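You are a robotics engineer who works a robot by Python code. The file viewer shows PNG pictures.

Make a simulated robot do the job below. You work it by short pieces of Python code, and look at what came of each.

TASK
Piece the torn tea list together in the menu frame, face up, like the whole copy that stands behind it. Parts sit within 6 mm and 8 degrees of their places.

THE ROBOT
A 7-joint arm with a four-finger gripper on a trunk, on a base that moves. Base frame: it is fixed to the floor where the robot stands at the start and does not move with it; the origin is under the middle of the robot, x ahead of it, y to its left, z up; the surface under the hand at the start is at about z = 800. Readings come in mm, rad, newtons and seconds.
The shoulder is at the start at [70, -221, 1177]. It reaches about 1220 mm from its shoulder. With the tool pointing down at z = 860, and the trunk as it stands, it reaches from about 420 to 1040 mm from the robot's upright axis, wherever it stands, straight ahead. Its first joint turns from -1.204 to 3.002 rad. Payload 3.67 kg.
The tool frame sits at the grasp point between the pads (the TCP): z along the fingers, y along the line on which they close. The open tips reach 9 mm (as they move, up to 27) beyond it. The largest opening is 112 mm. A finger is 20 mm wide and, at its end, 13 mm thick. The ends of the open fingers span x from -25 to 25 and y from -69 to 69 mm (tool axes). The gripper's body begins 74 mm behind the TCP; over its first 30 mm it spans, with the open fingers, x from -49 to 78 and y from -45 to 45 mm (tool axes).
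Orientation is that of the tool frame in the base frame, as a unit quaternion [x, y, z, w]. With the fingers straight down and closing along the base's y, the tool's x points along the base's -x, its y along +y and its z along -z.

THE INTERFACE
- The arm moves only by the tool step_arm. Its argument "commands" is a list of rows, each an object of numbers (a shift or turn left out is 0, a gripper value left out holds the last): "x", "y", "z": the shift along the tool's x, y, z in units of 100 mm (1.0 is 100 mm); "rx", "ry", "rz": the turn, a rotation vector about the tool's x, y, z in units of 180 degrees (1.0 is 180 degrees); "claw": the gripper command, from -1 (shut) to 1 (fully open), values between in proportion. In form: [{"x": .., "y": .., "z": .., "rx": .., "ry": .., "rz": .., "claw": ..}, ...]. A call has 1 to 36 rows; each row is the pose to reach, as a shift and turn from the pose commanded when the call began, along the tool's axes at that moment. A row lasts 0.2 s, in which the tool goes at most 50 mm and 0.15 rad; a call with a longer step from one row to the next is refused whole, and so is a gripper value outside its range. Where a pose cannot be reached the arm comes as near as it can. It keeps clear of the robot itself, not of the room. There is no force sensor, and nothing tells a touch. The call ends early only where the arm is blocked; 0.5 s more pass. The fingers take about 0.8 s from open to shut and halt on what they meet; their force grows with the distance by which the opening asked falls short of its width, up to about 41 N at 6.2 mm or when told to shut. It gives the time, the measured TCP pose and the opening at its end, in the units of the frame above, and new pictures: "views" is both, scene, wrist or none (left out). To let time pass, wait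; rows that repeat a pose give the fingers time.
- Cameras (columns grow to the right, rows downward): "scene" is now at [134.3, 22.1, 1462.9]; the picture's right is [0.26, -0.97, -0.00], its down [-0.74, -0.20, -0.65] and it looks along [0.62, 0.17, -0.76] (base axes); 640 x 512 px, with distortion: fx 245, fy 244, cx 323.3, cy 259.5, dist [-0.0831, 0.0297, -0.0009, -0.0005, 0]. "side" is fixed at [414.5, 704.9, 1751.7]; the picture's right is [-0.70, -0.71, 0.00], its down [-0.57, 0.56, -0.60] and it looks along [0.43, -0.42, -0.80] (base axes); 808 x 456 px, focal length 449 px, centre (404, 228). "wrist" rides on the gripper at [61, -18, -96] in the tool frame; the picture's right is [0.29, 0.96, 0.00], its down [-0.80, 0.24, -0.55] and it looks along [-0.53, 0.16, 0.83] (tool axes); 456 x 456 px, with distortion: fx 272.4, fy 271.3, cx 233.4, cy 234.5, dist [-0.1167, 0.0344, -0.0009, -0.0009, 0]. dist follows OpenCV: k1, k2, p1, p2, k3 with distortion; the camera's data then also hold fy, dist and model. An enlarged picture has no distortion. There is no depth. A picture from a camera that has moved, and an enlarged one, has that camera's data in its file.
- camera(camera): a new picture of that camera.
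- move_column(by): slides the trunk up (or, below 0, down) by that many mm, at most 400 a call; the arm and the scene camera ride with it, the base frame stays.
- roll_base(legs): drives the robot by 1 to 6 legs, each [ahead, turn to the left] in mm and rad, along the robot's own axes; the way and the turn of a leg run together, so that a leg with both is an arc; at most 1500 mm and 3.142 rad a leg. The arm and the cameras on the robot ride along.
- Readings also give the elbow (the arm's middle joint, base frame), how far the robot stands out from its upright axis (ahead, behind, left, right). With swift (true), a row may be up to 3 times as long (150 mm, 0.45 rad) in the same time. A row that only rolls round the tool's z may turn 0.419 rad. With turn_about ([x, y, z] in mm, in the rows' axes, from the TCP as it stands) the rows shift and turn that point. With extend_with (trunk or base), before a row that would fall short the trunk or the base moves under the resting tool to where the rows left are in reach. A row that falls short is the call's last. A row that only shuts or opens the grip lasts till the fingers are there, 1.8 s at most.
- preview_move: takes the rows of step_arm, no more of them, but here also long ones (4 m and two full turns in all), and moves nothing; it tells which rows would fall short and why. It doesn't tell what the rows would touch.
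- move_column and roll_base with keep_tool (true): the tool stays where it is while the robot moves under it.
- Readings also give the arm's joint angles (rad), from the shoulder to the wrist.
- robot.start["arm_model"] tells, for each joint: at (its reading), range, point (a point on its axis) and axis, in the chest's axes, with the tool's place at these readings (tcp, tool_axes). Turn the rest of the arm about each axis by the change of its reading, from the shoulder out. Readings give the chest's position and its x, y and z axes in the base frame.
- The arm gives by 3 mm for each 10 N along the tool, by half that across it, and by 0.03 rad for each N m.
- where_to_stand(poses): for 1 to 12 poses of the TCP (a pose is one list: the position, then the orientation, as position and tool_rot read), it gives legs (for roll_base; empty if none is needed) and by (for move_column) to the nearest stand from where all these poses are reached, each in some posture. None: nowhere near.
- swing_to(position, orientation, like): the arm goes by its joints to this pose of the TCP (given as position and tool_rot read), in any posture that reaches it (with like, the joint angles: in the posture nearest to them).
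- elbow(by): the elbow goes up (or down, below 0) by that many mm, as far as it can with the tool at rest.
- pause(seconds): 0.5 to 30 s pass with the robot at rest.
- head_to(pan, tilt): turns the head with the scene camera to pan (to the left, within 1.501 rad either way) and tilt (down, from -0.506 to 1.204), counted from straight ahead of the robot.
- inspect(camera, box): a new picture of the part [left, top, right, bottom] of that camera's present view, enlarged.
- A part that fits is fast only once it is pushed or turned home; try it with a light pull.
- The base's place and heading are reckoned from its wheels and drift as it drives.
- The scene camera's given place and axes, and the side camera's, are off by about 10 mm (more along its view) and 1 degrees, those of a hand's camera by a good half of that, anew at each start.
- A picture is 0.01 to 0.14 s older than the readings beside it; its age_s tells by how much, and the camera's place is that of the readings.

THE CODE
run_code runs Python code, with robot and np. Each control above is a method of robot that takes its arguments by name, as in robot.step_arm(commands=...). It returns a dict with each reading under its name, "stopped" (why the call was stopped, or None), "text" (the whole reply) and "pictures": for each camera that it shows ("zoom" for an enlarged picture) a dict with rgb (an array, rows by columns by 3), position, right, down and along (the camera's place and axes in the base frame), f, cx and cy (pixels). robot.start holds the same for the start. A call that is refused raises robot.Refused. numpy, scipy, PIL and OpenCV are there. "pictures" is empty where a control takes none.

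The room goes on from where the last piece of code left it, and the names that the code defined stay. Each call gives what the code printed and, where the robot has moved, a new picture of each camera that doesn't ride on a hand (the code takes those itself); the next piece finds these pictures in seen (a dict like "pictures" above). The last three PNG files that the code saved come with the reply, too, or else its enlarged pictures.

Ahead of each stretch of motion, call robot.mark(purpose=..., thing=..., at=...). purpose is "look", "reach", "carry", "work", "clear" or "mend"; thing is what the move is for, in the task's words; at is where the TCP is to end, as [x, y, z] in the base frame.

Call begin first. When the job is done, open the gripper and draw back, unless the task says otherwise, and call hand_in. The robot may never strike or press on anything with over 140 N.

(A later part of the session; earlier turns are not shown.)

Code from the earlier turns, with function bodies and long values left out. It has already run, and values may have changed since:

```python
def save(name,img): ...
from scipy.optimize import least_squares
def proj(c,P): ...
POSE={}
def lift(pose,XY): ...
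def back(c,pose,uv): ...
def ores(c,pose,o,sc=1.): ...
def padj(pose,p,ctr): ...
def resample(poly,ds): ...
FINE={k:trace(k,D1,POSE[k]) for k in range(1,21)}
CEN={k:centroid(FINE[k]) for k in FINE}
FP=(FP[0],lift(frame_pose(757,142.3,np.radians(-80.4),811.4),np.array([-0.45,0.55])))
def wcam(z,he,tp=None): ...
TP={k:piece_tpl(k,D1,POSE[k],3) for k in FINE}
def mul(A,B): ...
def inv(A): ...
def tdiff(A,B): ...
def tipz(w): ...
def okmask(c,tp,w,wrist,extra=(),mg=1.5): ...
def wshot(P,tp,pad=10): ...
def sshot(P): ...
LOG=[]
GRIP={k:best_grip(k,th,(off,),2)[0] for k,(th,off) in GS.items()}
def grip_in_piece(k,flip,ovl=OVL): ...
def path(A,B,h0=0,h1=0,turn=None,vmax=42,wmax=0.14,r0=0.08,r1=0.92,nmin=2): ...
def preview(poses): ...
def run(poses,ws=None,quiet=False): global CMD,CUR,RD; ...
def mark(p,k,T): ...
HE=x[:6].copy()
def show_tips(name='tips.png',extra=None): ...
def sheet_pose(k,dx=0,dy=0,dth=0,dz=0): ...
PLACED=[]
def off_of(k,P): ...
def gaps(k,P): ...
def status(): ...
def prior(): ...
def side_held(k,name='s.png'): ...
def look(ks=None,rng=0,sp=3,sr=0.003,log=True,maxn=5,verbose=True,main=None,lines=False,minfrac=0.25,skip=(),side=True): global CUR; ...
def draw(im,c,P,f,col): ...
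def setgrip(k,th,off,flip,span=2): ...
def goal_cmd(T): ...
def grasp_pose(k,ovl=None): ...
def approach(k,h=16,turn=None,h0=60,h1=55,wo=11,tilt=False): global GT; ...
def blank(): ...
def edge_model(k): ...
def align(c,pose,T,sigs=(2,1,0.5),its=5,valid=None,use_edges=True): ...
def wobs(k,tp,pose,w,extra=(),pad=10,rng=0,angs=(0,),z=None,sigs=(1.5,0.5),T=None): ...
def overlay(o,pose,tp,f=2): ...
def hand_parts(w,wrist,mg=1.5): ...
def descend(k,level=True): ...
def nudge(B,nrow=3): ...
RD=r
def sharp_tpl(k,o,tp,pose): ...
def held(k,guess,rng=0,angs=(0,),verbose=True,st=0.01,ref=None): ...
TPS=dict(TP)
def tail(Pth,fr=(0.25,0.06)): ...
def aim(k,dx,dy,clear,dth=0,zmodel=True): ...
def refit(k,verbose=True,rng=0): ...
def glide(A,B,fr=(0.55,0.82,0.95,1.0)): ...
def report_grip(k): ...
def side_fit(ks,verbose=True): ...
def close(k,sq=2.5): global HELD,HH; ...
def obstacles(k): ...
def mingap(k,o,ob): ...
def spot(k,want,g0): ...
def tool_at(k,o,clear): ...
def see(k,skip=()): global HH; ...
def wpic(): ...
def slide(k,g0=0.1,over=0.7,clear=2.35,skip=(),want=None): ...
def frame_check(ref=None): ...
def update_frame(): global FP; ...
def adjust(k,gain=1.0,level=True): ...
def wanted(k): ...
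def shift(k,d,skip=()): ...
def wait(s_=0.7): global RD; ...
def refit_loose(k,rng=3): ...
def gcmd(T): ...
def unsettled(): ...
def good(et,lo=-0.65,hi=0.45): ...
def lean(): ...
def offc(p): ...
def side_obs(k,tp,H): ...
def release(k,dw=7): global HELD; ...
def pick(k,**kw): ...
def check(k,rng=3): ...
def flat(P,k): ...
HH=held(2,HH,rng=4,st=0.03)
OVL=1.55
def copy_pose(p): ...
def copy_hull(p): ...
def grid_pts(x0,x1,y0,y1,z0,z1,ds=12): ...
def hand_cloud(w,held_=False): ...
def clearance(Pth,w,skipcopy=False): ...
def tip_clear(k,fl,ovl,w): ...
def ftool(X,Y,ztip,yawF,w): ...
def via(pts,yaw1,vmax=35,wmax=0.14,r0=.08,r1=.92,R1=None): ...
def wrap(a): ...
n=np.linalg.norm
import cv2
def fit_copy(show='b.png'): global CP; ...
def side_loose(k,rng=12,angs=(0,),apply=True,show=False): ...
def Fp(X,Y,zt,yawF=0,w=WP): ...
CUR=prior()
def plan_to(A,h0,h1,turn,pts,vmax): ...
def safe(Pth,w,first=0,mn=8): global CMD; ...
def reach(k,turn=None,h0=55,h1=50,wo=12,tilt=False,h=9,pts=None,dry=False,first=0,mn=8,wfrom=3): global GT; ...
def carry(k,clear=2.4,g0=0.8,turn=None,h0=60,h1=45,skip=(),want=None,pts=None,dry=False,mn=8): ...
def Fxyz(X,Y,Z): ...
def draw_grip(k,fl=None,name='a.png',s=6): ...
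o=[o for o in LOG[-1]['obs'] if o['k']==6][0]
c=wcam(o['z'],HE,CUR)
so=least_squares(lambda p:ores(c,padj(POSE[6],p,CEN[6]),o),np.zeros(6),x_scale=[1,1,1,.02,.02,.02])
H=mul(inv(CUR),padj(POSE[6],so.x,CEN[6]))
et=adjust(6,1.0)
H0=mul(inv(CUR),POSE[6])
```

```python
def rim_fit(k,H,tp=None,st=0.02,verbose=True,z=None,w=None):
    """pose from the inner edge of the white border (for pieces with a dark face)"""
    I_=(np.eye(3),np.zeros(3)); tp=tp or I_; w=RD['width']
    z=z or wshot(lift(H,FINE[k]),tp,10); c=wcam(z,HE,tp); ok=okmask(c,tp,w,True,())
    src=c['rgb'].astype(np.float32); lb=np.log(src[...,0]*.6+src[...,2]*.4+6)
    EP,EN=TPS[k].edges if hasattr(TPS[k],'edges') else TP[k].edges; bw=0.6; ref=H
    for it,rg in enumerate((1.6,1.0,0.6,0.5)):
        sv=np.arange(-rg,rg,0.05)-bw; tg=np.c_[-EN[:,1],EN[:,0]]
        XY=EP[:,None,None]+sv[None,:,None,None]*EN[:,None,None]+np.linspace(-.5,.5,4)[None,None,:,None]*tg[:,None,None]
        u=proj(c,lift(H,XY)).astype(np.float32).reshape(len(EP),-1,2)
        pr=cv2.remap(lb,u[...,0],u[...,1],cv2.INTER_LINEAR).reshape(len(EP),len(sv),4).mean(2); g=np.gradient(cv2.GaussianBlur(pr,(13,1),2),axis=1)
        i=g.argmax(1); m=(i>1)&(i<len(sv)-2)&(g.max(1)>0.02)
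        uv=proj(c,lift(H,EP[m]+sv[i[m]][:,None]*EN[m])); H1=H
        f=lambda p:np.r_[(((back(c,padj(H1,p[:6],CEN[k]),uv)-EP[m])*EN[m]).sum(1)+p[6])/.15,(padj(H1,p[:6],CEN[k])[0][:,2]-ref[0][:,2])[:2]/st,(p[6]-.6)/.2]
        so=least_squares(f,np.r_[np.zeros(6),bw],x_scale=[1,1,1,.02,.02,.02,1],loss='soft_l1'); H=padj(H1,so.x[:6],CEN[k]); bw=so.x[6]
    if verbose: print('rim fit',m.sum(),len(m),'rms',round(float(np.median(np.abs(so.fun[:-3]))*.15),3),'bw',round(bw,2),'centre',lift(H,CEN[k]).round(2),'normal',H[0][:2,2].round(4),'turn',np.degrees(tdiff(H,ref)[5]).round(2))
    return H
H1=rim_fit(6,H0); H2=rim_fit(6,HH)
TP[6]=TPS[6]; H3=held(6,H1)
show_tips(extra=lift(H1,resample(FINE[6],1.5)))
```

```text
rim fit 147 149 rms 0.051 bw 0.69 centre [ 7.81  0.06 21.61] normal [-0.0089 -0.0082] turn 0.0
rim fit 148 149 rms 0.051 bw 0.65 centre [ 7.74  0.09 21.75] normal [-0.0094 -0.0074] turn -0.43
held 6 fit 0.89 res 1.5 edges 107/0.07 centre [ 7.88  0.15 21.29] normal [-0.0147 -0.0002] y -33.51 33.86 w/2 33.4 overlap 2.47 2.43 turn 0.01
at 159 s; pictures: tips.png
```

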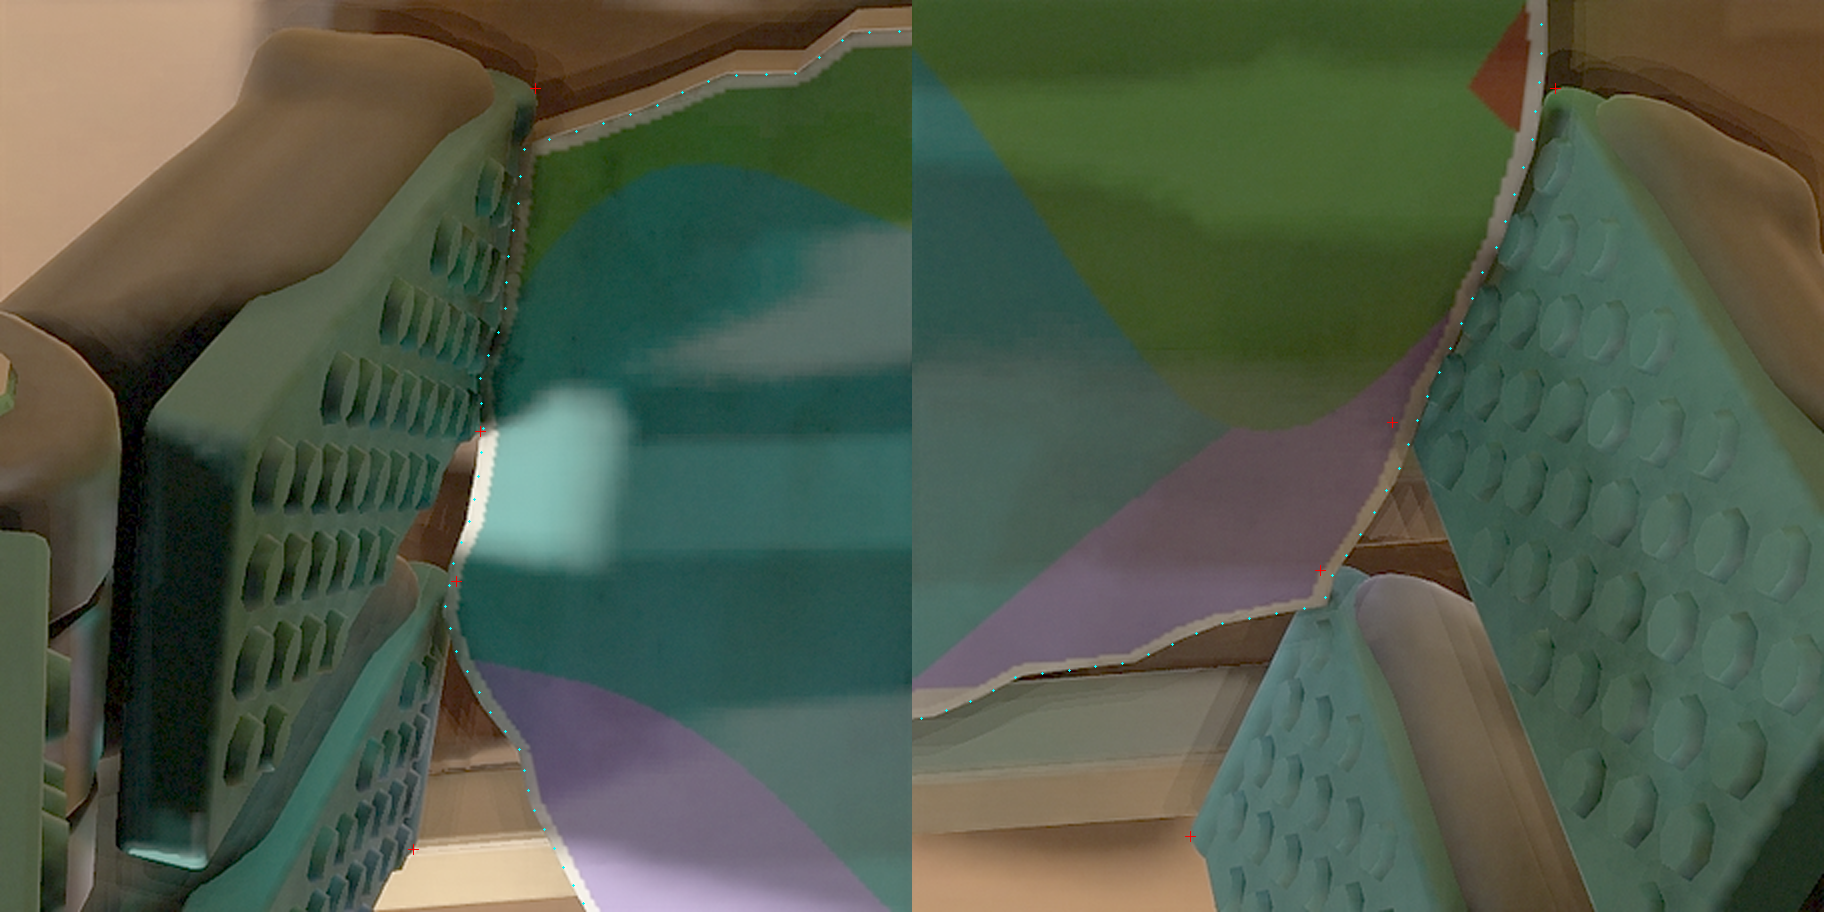

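```python
HH=H1
update_frame(); side_fit([11,13,4,8,17])
print(gaps(11,POSE[11]))
```

```text
frame shift [-0.57  0.24] turn -0.017 edges 4
  side: no view of 11
  side 13 [-1.12  1.81  0.35] -> [-1.12  1.79  0.34] res 4.7 fit 1.0
  side 4 [-1.58  1.13  0.21] -> [-1.58  1.15  0.21] res 2.4 fit 1.0
  side 8 [-0.78  2.48  0.3 ] -> [-0.79  2.48  0.28] res 4.1 fit 1.0
  side 17 [0.67 0.86 0.14] -> [0.66 0.86 0.12] res 1.6 fit 1.0
{3: 2.16, 13: -0.85, 4: 1.32, 2: 0.41}
at 159 s; pictures: 888_zoom.png, 889_zoom.png, 890_zoom.png
```

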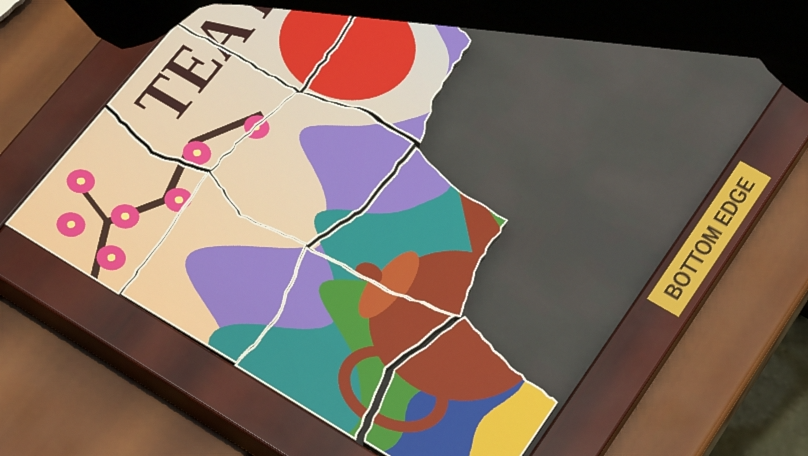

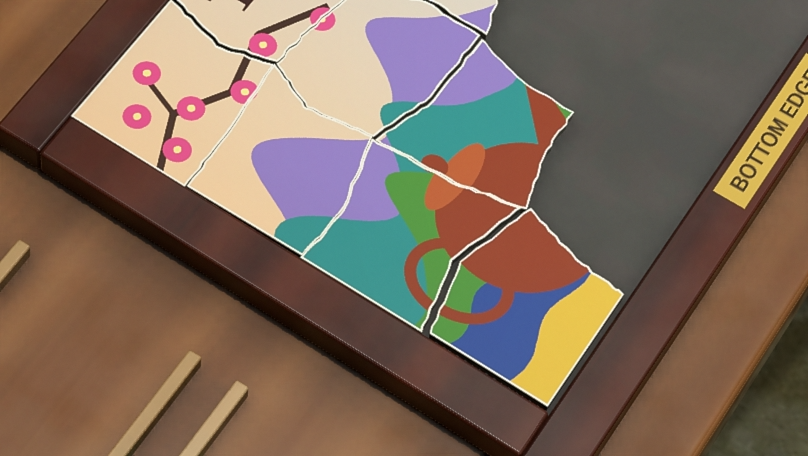

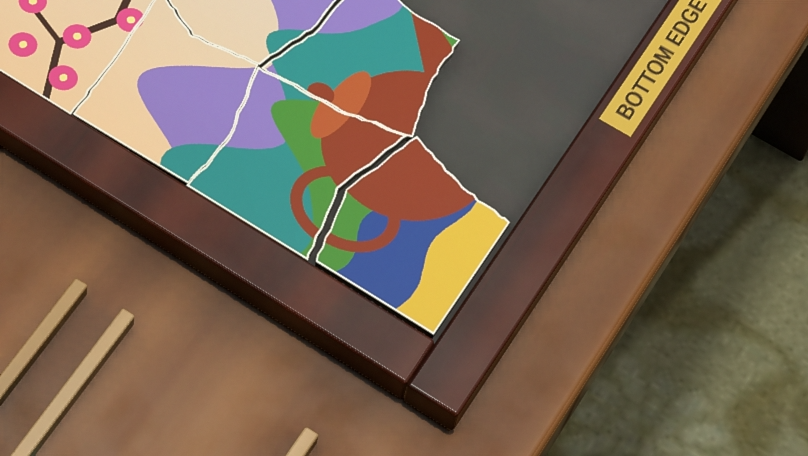

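```python
def side_fit(ks,verbose=True,minfrac=.5):
    for k in ks:
        z=sshot(lift(POSE[k],FINE[k])); ok=okmask(z,CUR,RD['width'],False,mg=4)
        dk=(z['rgb'].max(2)<30).astype(np.uint8); dk=cv2.dilate(cv2.morphologyEx(dk,cv2.MORPH_OPEN,np.ones((21,21))),np.ones((13,13)))
        z['ok']=(ok*(1-dk)).astype(ok.dtype); o=align(z,POSE[k],TPS[k],sigs=(1.5,.5),use_edges=False)
        if o is None or o['fit']<.9 or o['frac']<minfrac: print('  side: no view of',k,None if o is None else (round(o['fit'],2),round(o['frac'],2))); continue
        f=lambda p:sheet_pose(k,p[0],p[1],np.radians(p[2])); o0=off_of(k,POSE[k])[[0,1,3]]
        so=least_squares(lambda p:np.r_[ores(z,f(p),o),(p-o0)/3],o0); POSE[k]=f(so.x)
        if verbose: print('  side',k,o0.round(2),'->',so.x.round(2),'res',n(so.fun).round(1),'fit',round(o['fit'],2),'frac',round(o['frac'],2))
side_fit([11]); print(gaps(11,POSE[11]))
o=carry(6,g0=0.7); wpic()
```

```text
side 11 [-1.74  0.16 -0.06] -> [-0.38  0.2   0.43] res 3.5 fit 1.0 frac 0.8
{3: 2.98, 13: 0.24, 4: 2.95, 2: 0.58}
  target [-1.19 -0.44  0.13] gap 0.7
  rows 18 clearance {'copy': 166, 'wall': 352, 'card': 1000000000}
rows 18 t 163.0 stopped None w 66.8 read-cmd [-0.8 -0.6 -0.4] [ 0.004  -0.0003 -0.0006] q [1.857, 0.075, -0.581, 2.22, 2.054, -0.616, -1.679] chest z 1346.7
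held 6 fit 0.93 res 1.0 edges 107/0.07 centre [ 8.01  0.06 21.16] normal [-0.0166 -0.0042] y -33.61 33.76 w/2 33.4 overlap 2.46 2.68 turn 0.04
  side 0.93 0.55 res 8.9 moved [-0. -0.  0.]
look [(4, 0.99, 0.69, 3.0), (11, 1.0, 0.85, 7.5), (2, 0.99, 0.89, 3.1), (8, 1.0, 0.59, 1.6), (15, 0.99, 0.51, 3.6)] [('Tout', 2, -0.27), ('Tin', 2, 0.09)]
  corr [-0.03  0.31 -0.7 ] sd [0.05 0.05 0.06] off cmd [-1.29  0.24 -0.7 ] [ 0.0045 -0.0009 -0.0024]
  piece off [-1.4  -0.69  4.44 -0.05] gaps {13: 3.63, 4: 0.92, 11: 0.79} tips above faces 1.72 1.98 bottom -0.38 1.25
at 163 s; pictures: scene, side, w.png
```

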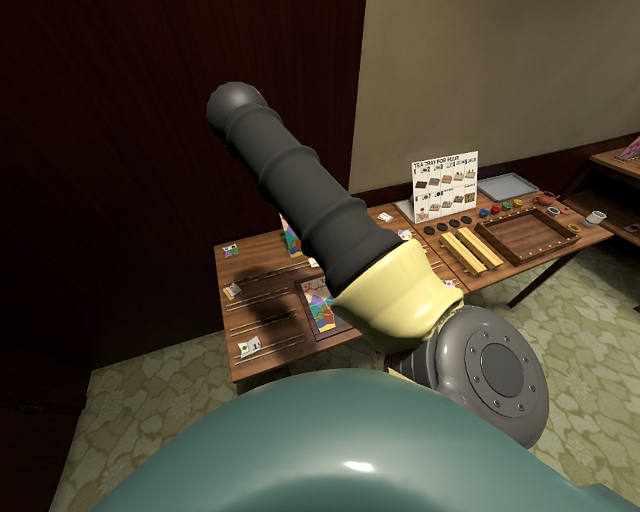

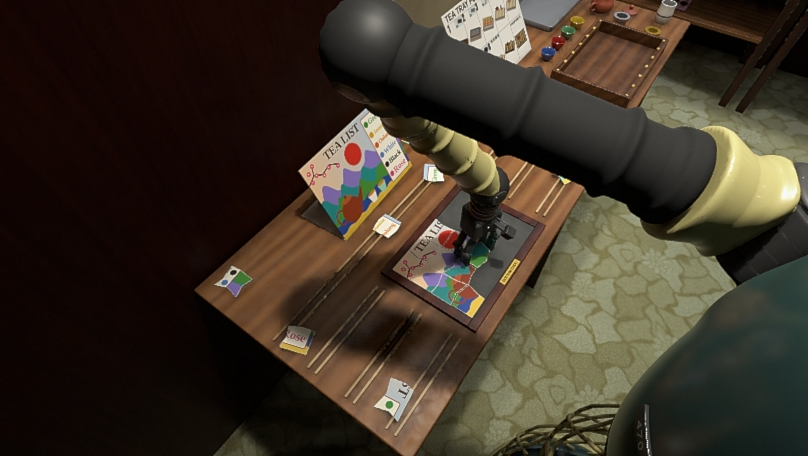

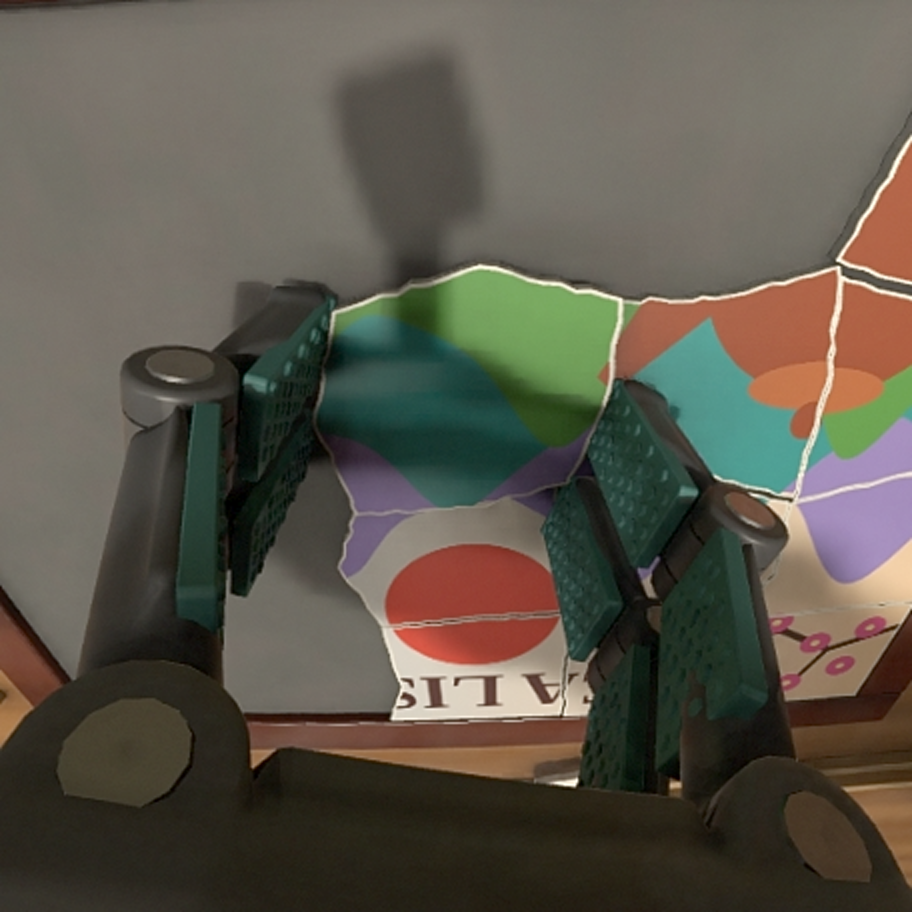

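```python
shift(6,[-0.1,0.9,0.0]); side_fit([2]); blank()
```

```text
rows 3 t 163.7 stopped None w 66.8 read-cmd [-0.6  0.8  0.1] [ 0.004  -0.0003 -0.0006] q [1.859, 0.077, -0.583, 2.218, 2.051, -0.616, -1.677] chest z 1346.6
held 6 fit 0.93 res 0.3 edges 106/0.07 centre [ 8.01  0.05 21.13] normal [-0.0178 -0.004 ] y -33.62 33.76 w/2 33.4 overlap 2.51 2.7 turn 0.0
  side 0.93 0.56 res 10.4 moved [ 0.04 -0.02  0.  ]
look [(4, 0.99, 0.7, 22.5), (11, 1.0, 0.81, 8.6), (2, 0.99, 0.88, 4.4), (8, 1.0, 0.58, 3.9), (15, 0.99, 0.51, 3.7)] [('Tout', 3, -0.15)]
  corr [ 0.19 -0.51 -0.57] sd [0.06 0.05 0.07] off cmd [-1.11 -0.28 -0.57] [ 0.0037 -0.0013 -0.0027]
  piece off [-0.93  0.31  4.6  -0.07] gaps {13: 2.84, 4: 1.51, 11: 0.12} tips above faces 1.89 2.08 bottom -0.23 1.41
  side 2 [-0.55  0.18  0.17] -> [-0.56  0.19  0.15] res 2.5 fit 0.99 frac 1.0
at 164 s; pictures: scene, side, x.png
```

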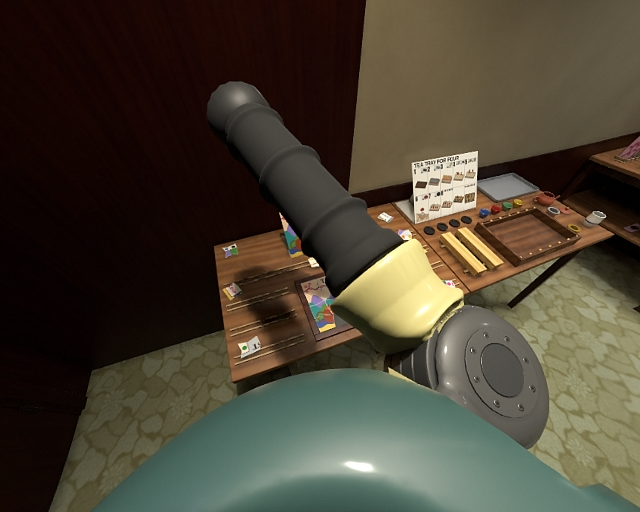

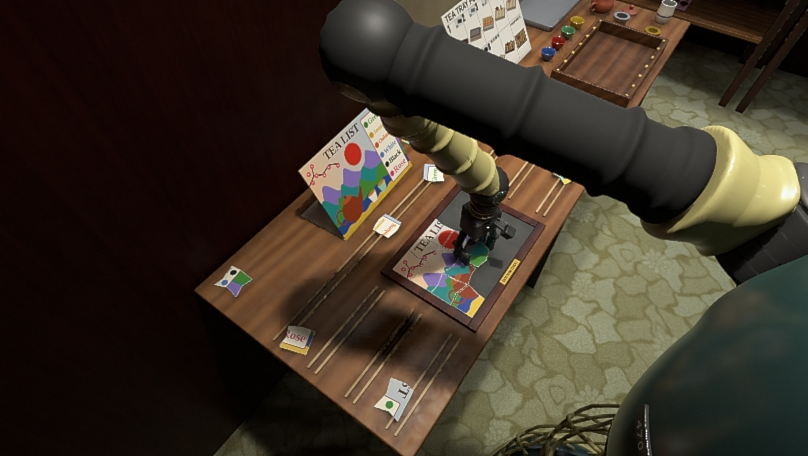

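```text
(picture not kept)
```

```python
release(6); P=check(6); print(flat(P,6))
for th,off,fl in [(177,0,0),(177,-3,0),(177,-3,1),(177,-5,0)]:
    setgrip(9,th,off,fl); print('   tip clear',tip_clear(9,fl,OVL,GRIP[9]['w']+12),tip_clear(9,fl,OVL,GRIP[9]['w']))
setgrip(9,177,-3,0); draw_grip(9)
```

```text
rows 1 t 164.3 stopped None w 73.4 read-cmd [-1.4  0.1 -1.4] [ 0.006  -0.0005 -0.0006] q [1.857, 0.077, -0.583, 2.22, 2.053, -0.618, -1.679] chest z 1346.6
placed 6 fit 0.93 side 0.93 off [-0.86  0.2   0.03 -0.3 ] face z -0.02 0.09 gaps {13: 2.92, 4: 1.53, 11: 0.14}
True
9 th 177.0 off 0 w 71.7 stab 20 cover 25 [5. 7.] [-25.  25.] yaw -166 -> 6 rim clearance 45.1 0.3
   tip clear 4.21 1.47
9 th 178.2 off -3 w 72.0 stab 20 cover 22 [5. 7.] [-25.  25.] yaw -165 -> 8 rim clearance 46.0 4.4
   tip clear 3.56 0.82
9 th 178.2 off -3 w 72.0 stab 20 cover 22 [5. 7.] [-25.  25.] yaw 15 -> -172 rim clearance 46.0 4.4
   tip clear 3.56 0.82
9 th 179.0 off -5 w 71.8 stab 20 cover 20 [ 5. 10.] [-25.  25.] yaw -164 -> 8 rim clearance 46.4 7.1
   tip clear 3.13 0.41
9 th 178.2 off -3 w 72.0 stab 20 cover 22 [5. 7.] [-25.  25.] yaw -165 -> 8 rim clearance 46.0 4.4
at 164 s; pictures: scene, side, w.png, a.png
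```

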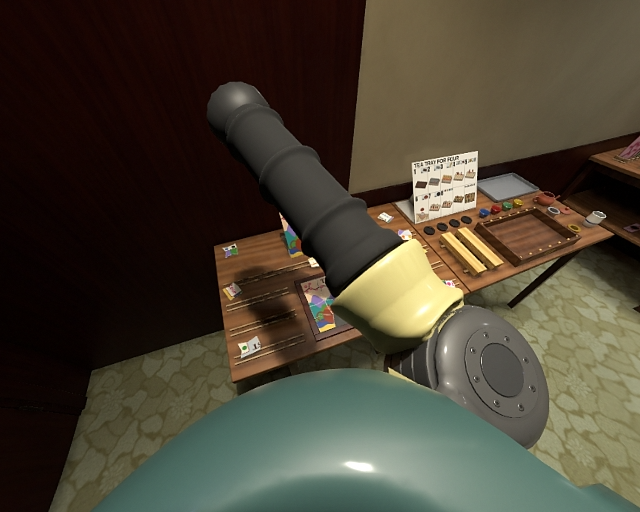

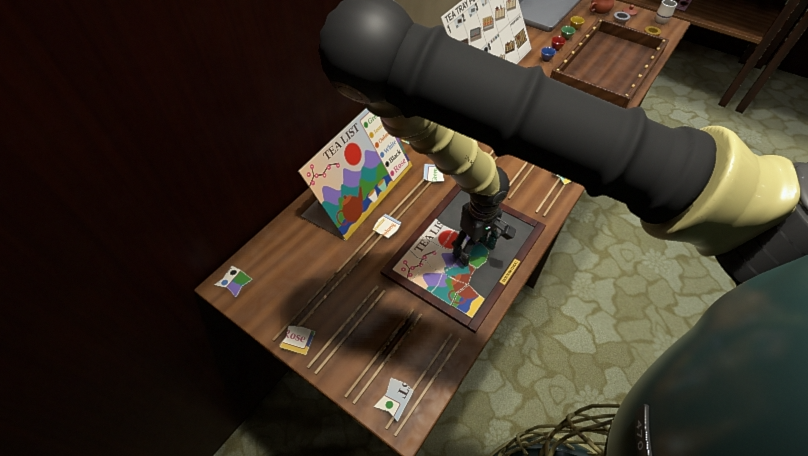

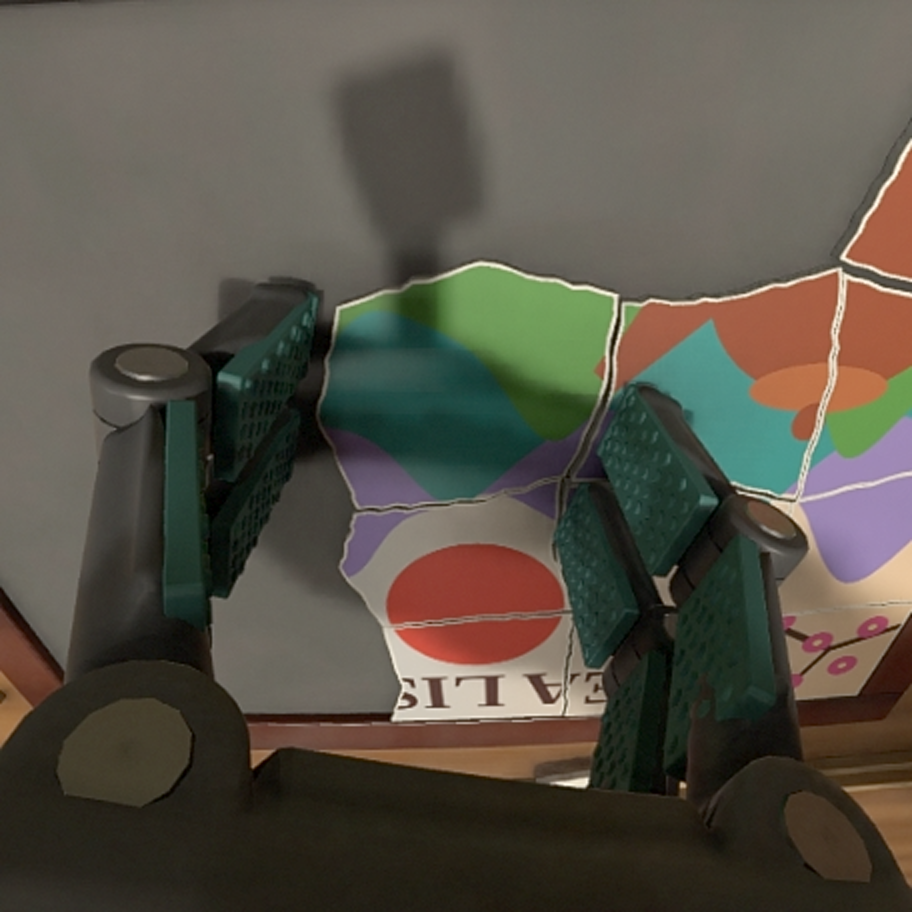

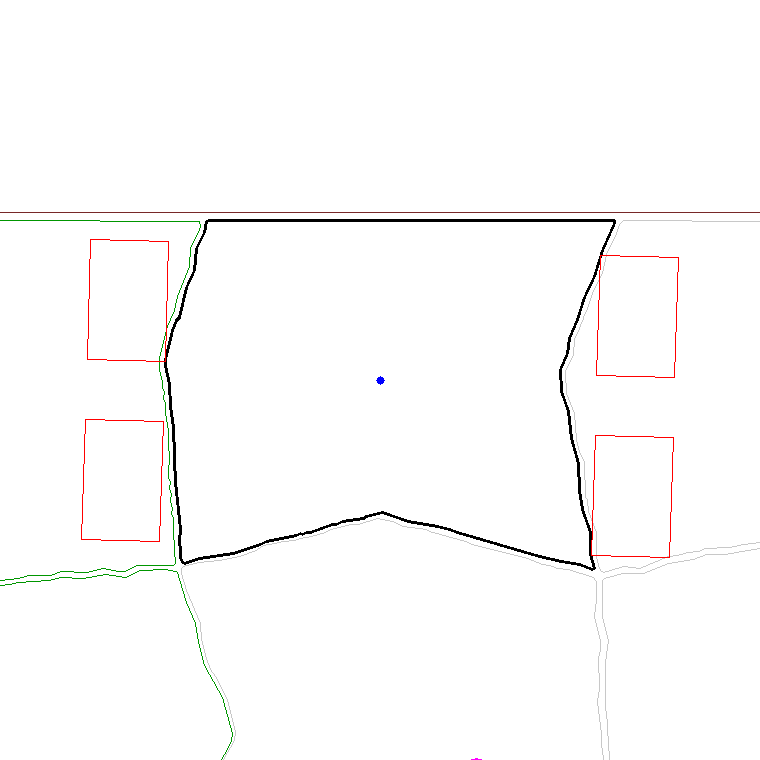

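```python
for k,th,off,fl in [(16,90,1,0),(19,89,-7,0),(14,1,0,1),(1,89,0,0),(18,177.5,0,0),(12,90,8,0),(10,0.5,8,1),(20,0,0,1),(5,90,0,0)]:
    setgrip(k,th,off,fl)
print([ (j['range']) for j in robot.start['arm_model']['joints']] if 'joints' in robot.start['arm_model'] else robot.start['arm_model'])
ims=[cv2.resize(draw_grip(k,name=None),None,fx=.6,fy=.6,interpolation=cv2.INTER_AREA) for k in (16,19,14,1,18,12,10,20,5)]
save('a.png',np.vstack([np.hstack(ims[i:i+3]) for i in (0,3,6)]))
```

```text
16 th 90.0 off 1 w 57.1 stab 16 cover 24 [ 7. 24.] [-25.  23.] yaw 29 -> -81 rim clearance 73.1 -15.2
19 th 89.5 off -7 w 54.8 stab 50 cover 18 [-25.  25.] [-25.  25.] yaw 120 -> -81 rim clearance 127.3 -15.4
14 th 0.8 off 0 w 69.9 stab 37 cover 23 [-14.  19.] [-25.  23.] yaw -101 -> 10 rim clearance 45.2 59.2
1 th 88.8 off 0 w 60.9 stab 20 cover 25 [-25.  25.] [ 5. 23.] yaw 16 -> -82 rim clearance 71.4 35.3
18 th 177.5 off 0 w 75.8 stab 20 cover 25 [-25.  25.] [5. 7.] yaw -14 -> 7 rim clearance 41.5 -0.7
12 th 90.0 off 8 w 55.8 stab 49 cover 17 [-25.  24.] [-25.  24.] yaw -50 -> -81 rim clearance 0.2 -14.7
10 th 0.8 off 8 w 60.5 stab 20 cover 17 [-25.  -5.] [-25.  17.] yaw 12 -> 10 rim clearance -15.5 66.9
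20 th 0.0 off 0 w 67.3 stab 20 cover 25 [-25.  25.] [-8. -5.] yaw -53 -> 9 rim clearance -14.8 59.5
5 th 90.0 off 0 w 57.1 stab 31 cover 25 [-6. 19.] [-25.  25.] yaw -149 -> -81 rim clearance 5.3 -15.3
{'at': [2.56511, 0.13073, -0.42167, 1.67063, 0.15813, -0.89902, -0.5222], 'range': [[-1.15192, 2.96706], [-0.40143, 2.56563], [-2.56563, 2.56563], [0.03491, 2.51327], [-2.86234, 2.86234], [-2.00713, 2.00713], [-3.00197, 3.00197]], 'point': [[69.8, -135.7, 0.2], [69.8, -221.0, 0.2], [154.1, -241.3, 129.9], [377.6, -303.5, 412.7], [504.2, -369.7, 345.5], [725.6, -497.3, 142.5], [725.7, -497.4, 87.5]], 'axis': [[0.0, -1.0, 0.0004], [0.8385, -0.0002, -0.5449], [0.5402, -0.13, 0.8314], [0.408, 0.9046, -0.1236], [0.6785, -0.391, -0.6219], [-0.4991, -0.8666, 0.0003], [0.0004, -0.0005, -1.0]], 'slides': [False, False, False, False, False, False, False], 'tcp': [725.7, -497.4, -79.0], 'tool_axes': [[-1.0, 0.0003, -0.0004], [0.0003, 1.0, -0.0005], [0.0004, -0.0005, -1.0]]}
at 164 s; pictures: a.png
```

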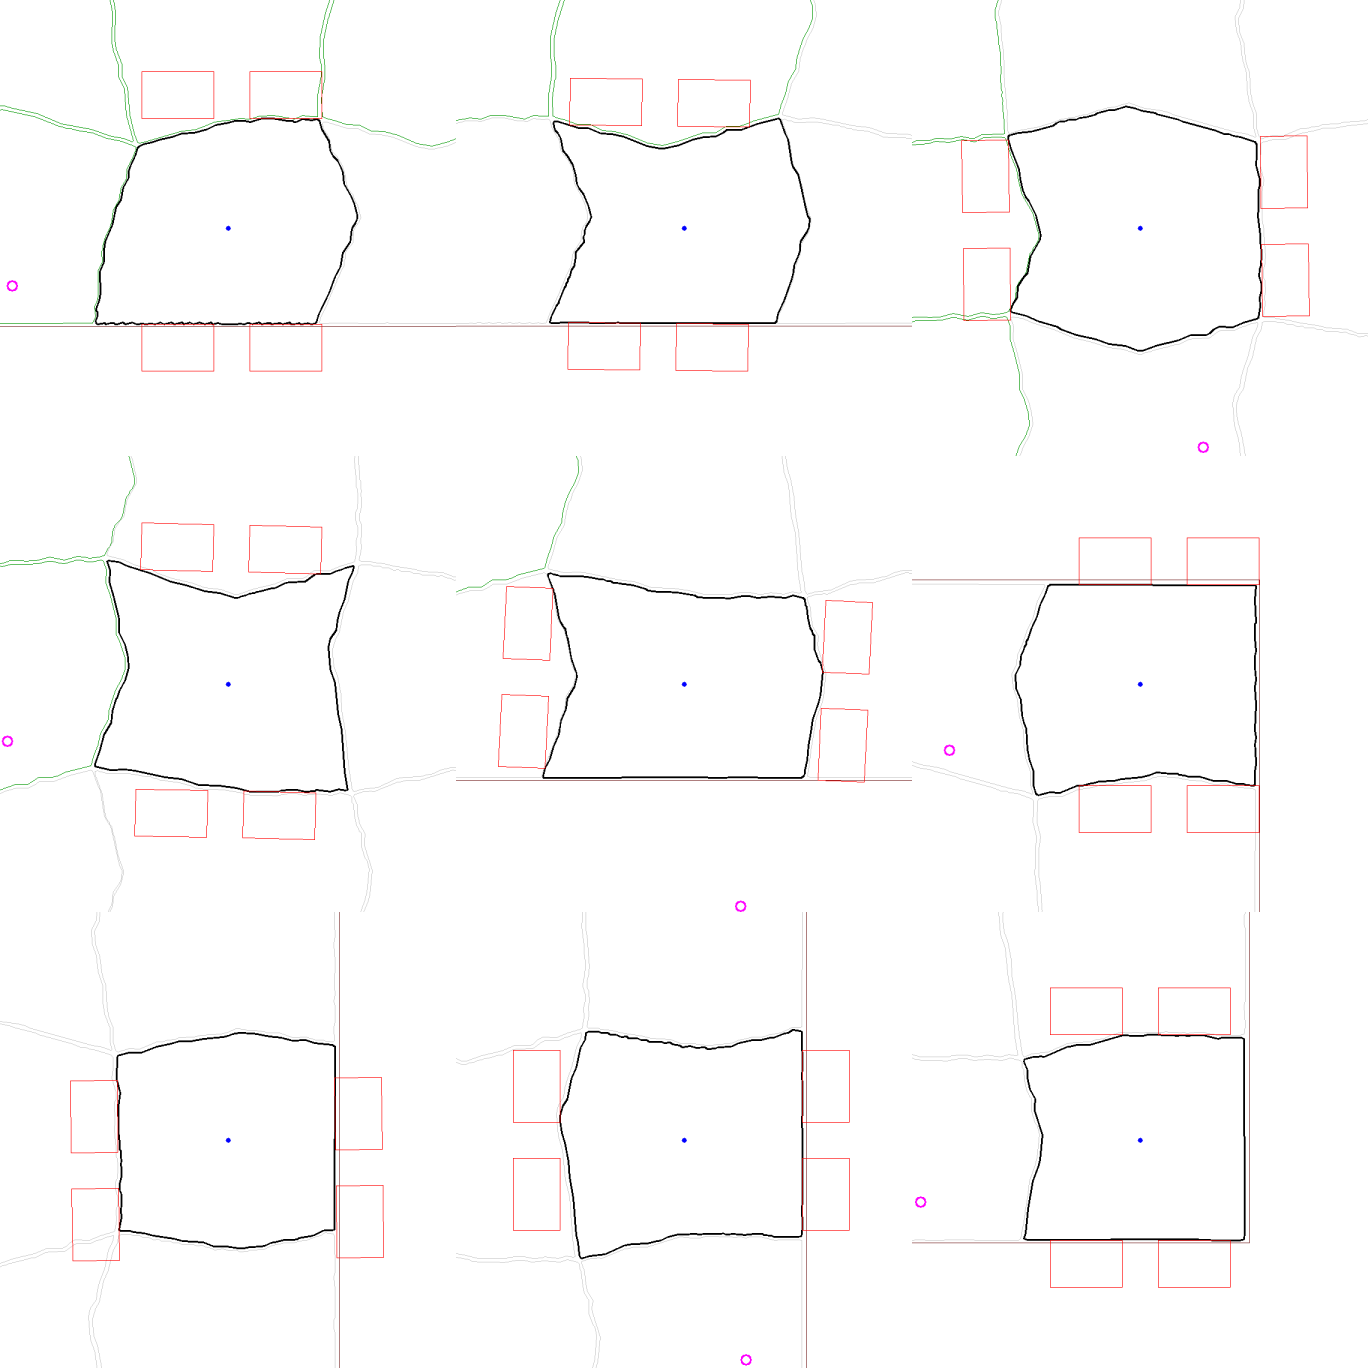

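```python
OVL=1.9
setgrip(9,178,-4,0); print('   tip clear',tip_clear(9,0,OVL,GRIP[9]['w']+12),tip_clear(9,0,OVL,GRIP[9]['w']))
look(rng=3,lines=True,log=False)
Pth=reach(9,tilt=True,dry=True)
B=gcmd(mul(FP,grip_in_piece(9,0)))
print(preview(Pth[2::4]+[Pth[-1]]+path(Pth[-1],B,60,45)[::3]+[B]))
def alone(k):
    o=[o for o in LOG[-1]['obs'] if o['k']==k][0]; c=wcam(o['z'],HE,CUR)
    so=least_squares(lambda p:ores(c,padj(POSE[k],p,CEN[k]),o),np.zeros(6),x_scale=[1,1,1,.02,.02,.02]); H=mul(inv(CUR),padj(POSE[k],so.x,CEN[k]))
    print('piece alone',so.x.round(3),'in hand',lift(H,CEN[k]).round(2),H[0][:2,2].round(4),'overlap',round(tipz(GRIP[k]['w'])-lift(H,CEN[k])[2],2))
blank()
```

```text
9 th 178.5 off -4 w 71.9 stab 20 cover 21 [5. 8.] [-25.  25.] yaw -165 -> 8 rim clearance 46.2 5.6
   tip clear 3.02 0.29
look [(6, 0.93, 1.0, 2.8), (4, 0.99, 0.69, 18.1), (11, 1.0, 0.96, 7.4), (2, 0.99, 0.96, 3.8), (8, 1.0, 0.58, 2.5)] [('Tout', 3, -0.17), ('Tin', 2, 0.09)]
  corr [-0.13 -0.01 -1.05] sd [0.05 0.04 0.07] off cmd [-1.71 -0.48 -1.05] [ 0.0054 -0.0009 -0.0024]
[[-3, -20, 38, -9], [-24, -22, 50, -12], [-47, -25, 57, -19], [-67, -27, 61, -27], [-86, -29, 63, -35], [-105, -31, 65, -43], [-123, -33, 66, -51], [-140, -35, 67, -59], [-158, -37, 68, -67], [-175, -39, 68, -75], [-192, -41, 68, -83], [-210, -42, 68, -91], [-227, -44, 67, -99], [-244, -46, 66, -107], [-262, -48, 65, -115], [-279, -50, 64, -123], [-297, -52, 62, -131], [-315, -54, 60, -139], [-335, -56, 57, -147], [-355, -58, 52, -155], [-378, -61, 46, -162], [-398, -63, 34, -165], [-402, -63, 26, -165], [-402, -64, 22, -165], [-402, -64, 20, -165], [-402, -65, 18, -165], [-402, -65, 17, -165], [-402, -65, 17, -165]]
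  rows 28 clearance {'copy': 244, 'wall': 430, 'card': 1000000000}
every row is in reach
at 164 s; pictures: scene, side, x.png
```

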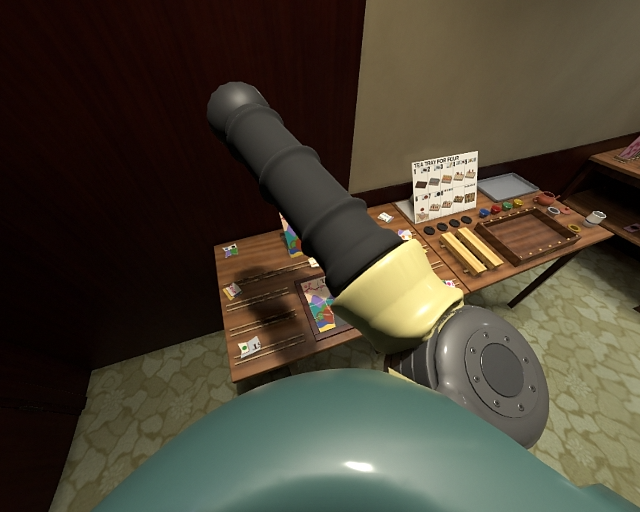

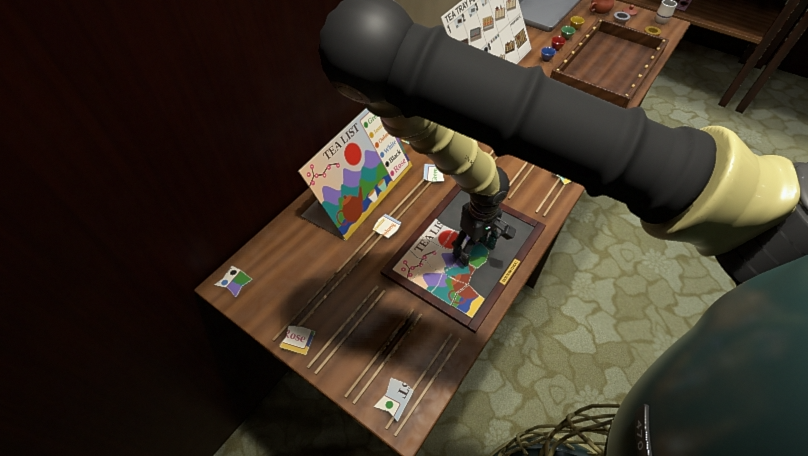

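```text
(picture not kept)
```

```python
et=reach(9,tilt=True)
if not good(et):
    wait(0.8); LOG.pop(); look(main=9,rng=3,maxn=3,minfrac=.45); et=report_grip(9); print(lean())
alone(9)
if good(et): close(9)
else: wpic()
```

```text
rows 28 clearance {'copy': 244, 'wall': 430, 'card': 1000000000}
rows 28 t 170.3 stopped None w 83.2 read-cmd [-0.8  0.5 -1.7] [ 0.0004 -0.0035  0.0051] q [1.983, -0.082, 0.187, 2.065, 2.349, 0.082, 1.239] chest z 1349.6
look [(9, 0.92, 1.0, 0.9)] []
  corr [ 0.49  0.39 -0.61] sd [0.11 0.08 0.13] off cmd [-0.24  0.15 -0.61] [ 0.0001 -0.0012  0.0034]
  to grip, tool axes [-0.97 -0.31 -0.31] rot [ 0.0008  0.0005 -0.0034]
piece alone [ 0.004 -0.005 -0.004  0.     0.001 -0.001] in hand [-4.97 -0.33 20.57] [0.0012 0.0023] overlap 2.21
  before [-4.98 -0.34 20.57] [0.0002 0.0015]
rows 1 t 170.9 stopped None w 71.5 read-cmd [ 0.3  1.2 -0.5] [ 0.0004 -0.0035  0.0051] q [1.984, -0.079, 0.187, 2.066, 2.349, 0.084, 1.239] chest z 1349.6
held 9 fit 0.93 res 2.8 edges 100/0.07 centre [-5.6   0.15 21.52] normal [ 0.0099 -0.007 ] y -35.76 36.05 w/2 35.75 overlap 0.79 1.62 turn 0.59
at 171 s; pictures: scene, side, tips.png
```

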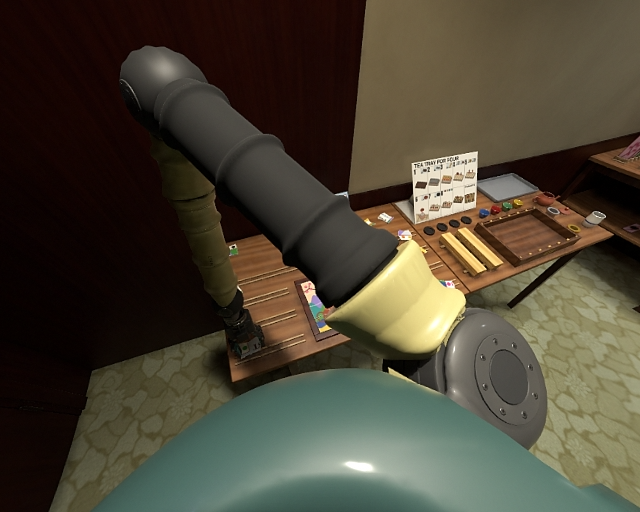

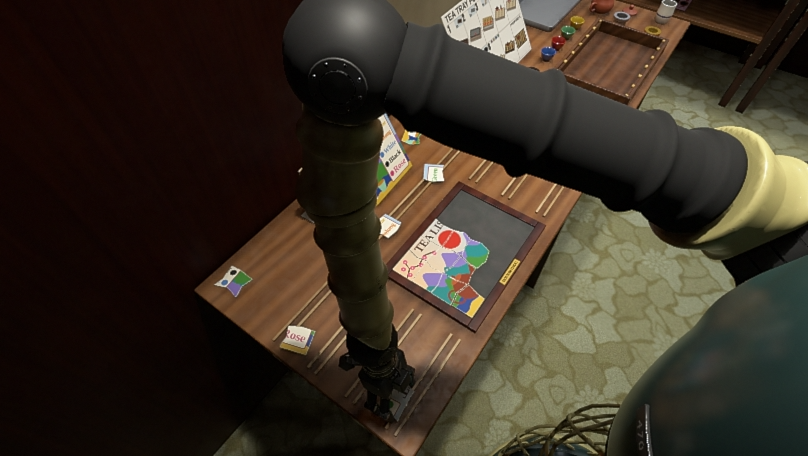

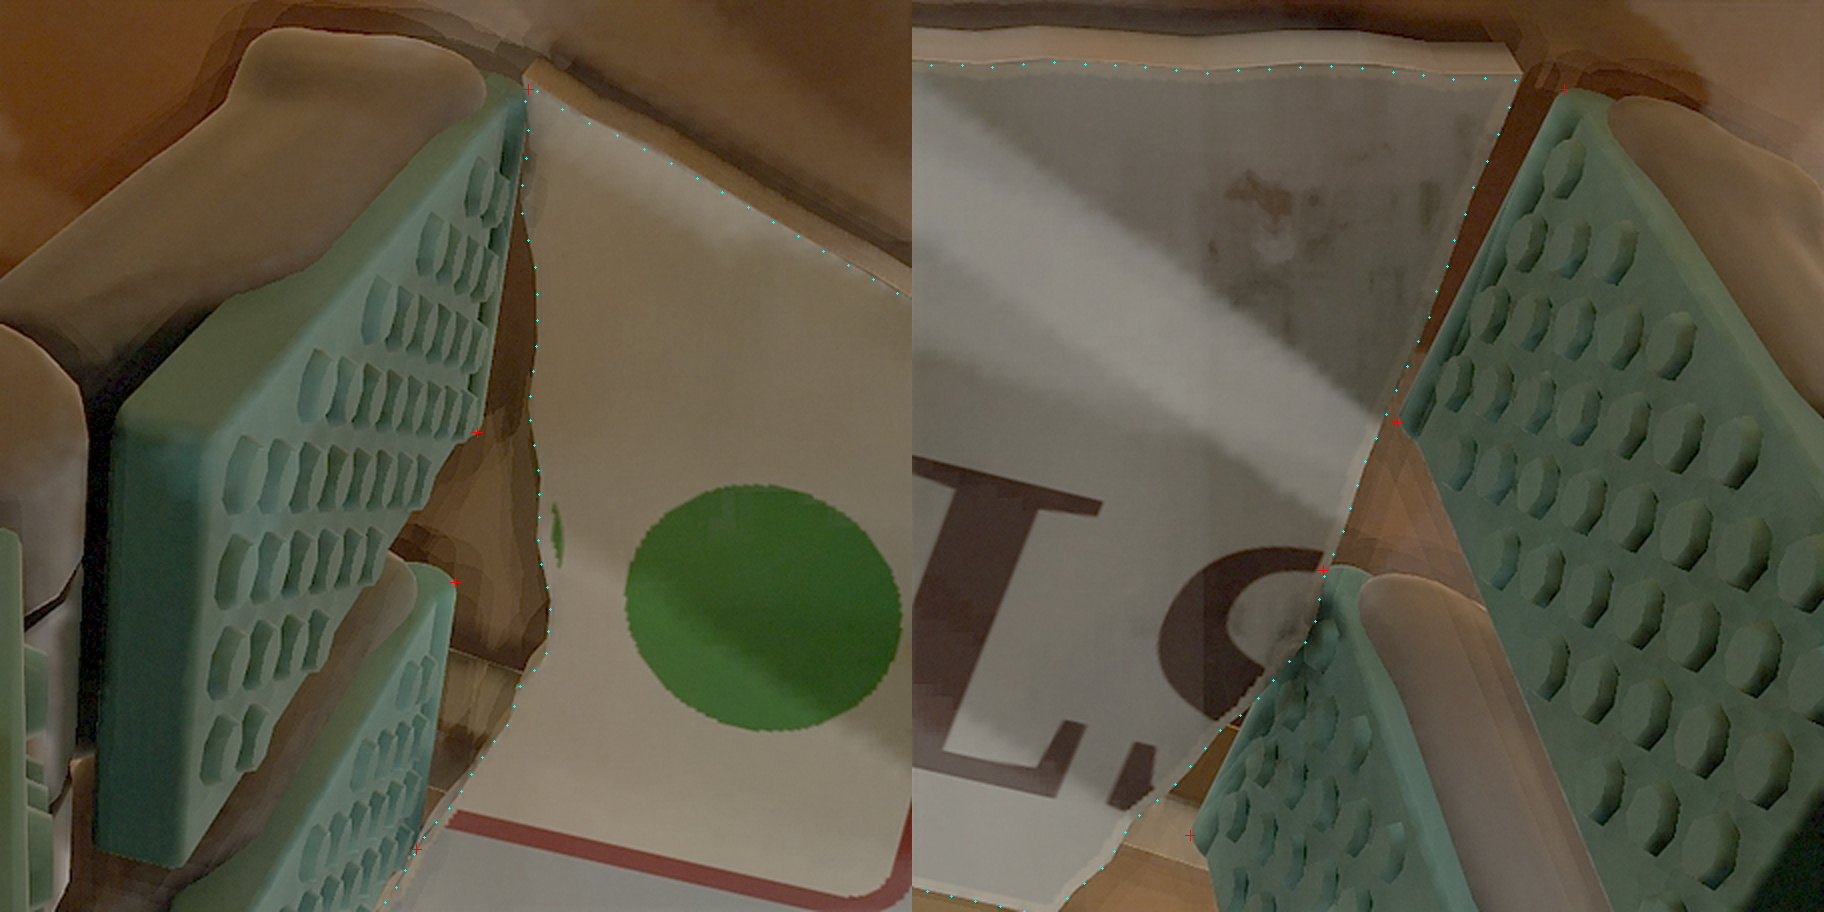

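```python
update_frame(); side_fit(PLACED)
TP[9]=TPS[9]; H9=held(9,HH)
Pth=carry(9,g0=0.6,dry=True)
mark('carry',9,Pth[-1]); run(Pth[:2]); HH=held(9,HH,rng=3); blank()
```

```text
frame shift [-0.57  0.26] turn -0.008 edges 7
  side 7 [-1.49  0.79  0.07] -> [-1.47  0.79  0.08] res 1.6 fit 0.99 frac 1.0
  side 15 [-0.27  1.51  0.86] -> [-0.29  1.51  0.83] res 4.4 fit 1.0 frac 1.0
  side 8 [-0.8   2.48  0.27] -> [-0.8   2.48  0.28] res 4.1 fit 1.0 frac 1.0
  side 17 [0.64 0.86 0.11] -> [0.64 0.86 0.11] res 1.6 fit 1.0 frac 1.0
  side 3 [-0.52  0.93 -0.07] -> [-0.51  0.94 -0.04] res 1.3 fit 0.99 frac 1.0
  side 13 [-1.12  1.78  0.33] -> [-0.93  2.27  0.35] res 4.6 fit 1.0 frac 1.0
  side 4 [-1.59  1.14  0.2 ] -> [-1.28  1.92  0.25] res 2.6 fit 1.0 frac 1.0
  side 2 [-0.55  0.17  0.14] -> [-0.54  0.16  0.17] res 1.7 fit 1.0 frac 1.0
  side 11 [-0.38  0.18  0.42] -> [-0.39  0.16  0.47] res 2.8 fit 1.0 frac 1.0
  side 6 [-0.87  0.18 -0.31] -> [-0.93  0.15 -0.35] res 4.3 fit 1.0 frac 1.0
held 9 fit 0.90 res 0.4 edges 101/0.01 centre [-5.46  0.19 21.43] normal [ 0.013  -0.0053] y -35.79 36.09 w/2 35.75 overlap 1.49 1.66 turn 0.04
  target [-0.8   0.28  0.19] gap 0.6
[[-399, -64, 25, -165], [-381, -58, 38, -163], [-355, -50, 46, -156], [-334, -43, 51, -148], [-314, -37, 55, -140], [-295, -31, 58, -133], [-277, -25, 60, -125], [-259, -20, 62, -117], [-241, -14, 64, -109], [-223, -9, 65, -102], [-206, -3, 66, -94], [-188, 2, 67, -86], [-171, 8, 67, -78], [-154, 13, 68, -71], [-136, 19, 68, -63], [-119, 24, 68, -55], [-101, 30, 68, -47], [-83, 36, 67, -39], [-65, 41, 67, -32], [-47, 47, 66, -24], [-28, 53, 64, -16], [-8, 59, 62, -8], [13, 66, 59, -1], [38, 74, 54, 7], [58, 80, 45, 9], [61, 81, 38, 9], [61, 81, 34, 9], [61, 81, 32, 9], [61, 81, 30, 9], [61, 81, 30, 9], [61, 81, 29,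 9]]
  rows 31 clearance {'copy': 158, 'wall': 348, 'card': 1000000000}
rows 2 t 171.8 stopped None w 71.5 read-cmd [ 1.  -1.1 -1.5] [-0.0002 -0.002  -0.0023] q [2.021, -0.042, 0.171, 2.103, 2.368, 0.089, 1.161] chest z 1349.7
held 9 fit 0.85 res 1.1 edges 97/0.07 centre [-5.41  0.15 21.42] normal [ 0.0136 -0.0056] y -35.85 36.04 w/2 35.75 overlap 1.5 1.69 turn 0.08
at 172 s; pictures: scene, side, x.png
```

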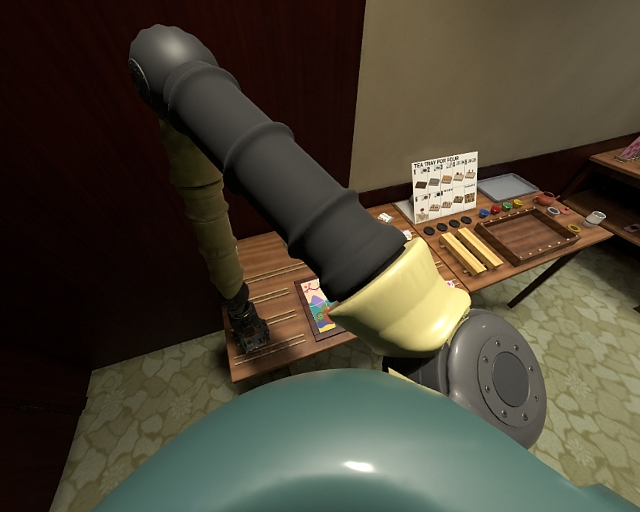

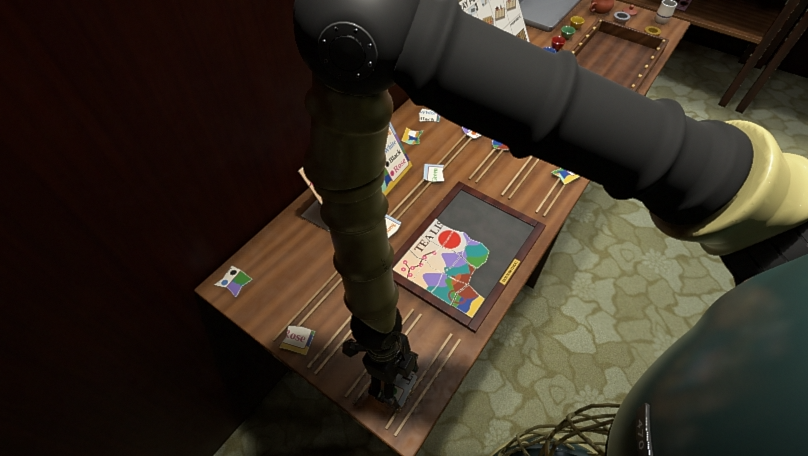

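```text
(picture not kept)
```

```python
run(Pth[2:]); see(9)
if unsettled(): wait(0.8); LOG.pop(); see(9)
wpic()
```

```text
rows 29 t 177.6 stopped None w 71.5 read-cmd [-0.4  1.3  0.9] [-0.002  -0.0002 -0.0048] q [1.735, 0.023, -0.784, 1.984, 1.761, -0.782, -1.62] chest z 1345.1
held 9 fit 0.93 res 0.4 edges 102/0.01 centre [-5.39  0.15 21.5 ] normal [ 0.0135 -0.0045] y -35.86 36.04 w/2 35.75 overlap 1.47 1.57 turn 0.03
  side not usable None
look [(11, 1.0, 0.98, 6.7), (3, 0.99, 0.55, 3.4)] [('Rin', 12, 0.01), ('Rin', 3, 0.01), ('Tout', 12, -0.12), ('Tout', 4, -0.01)]
  corr [-2.23 -0.56 -0.27] sd [0.1  0.06 0.05] off cmd [-1.07  0.45 -0.27] [-0.0013 -0.0043 -0.0013]
  piece off [-0.95  0.31  3.66 -0.  ] gaps {'T': 0.61, 2: 0.33, 11: 1.57} tips above faces 2.11 2.46 bottom -0.92 0.15
at 178 s; pictures: scene, side, w.png
```

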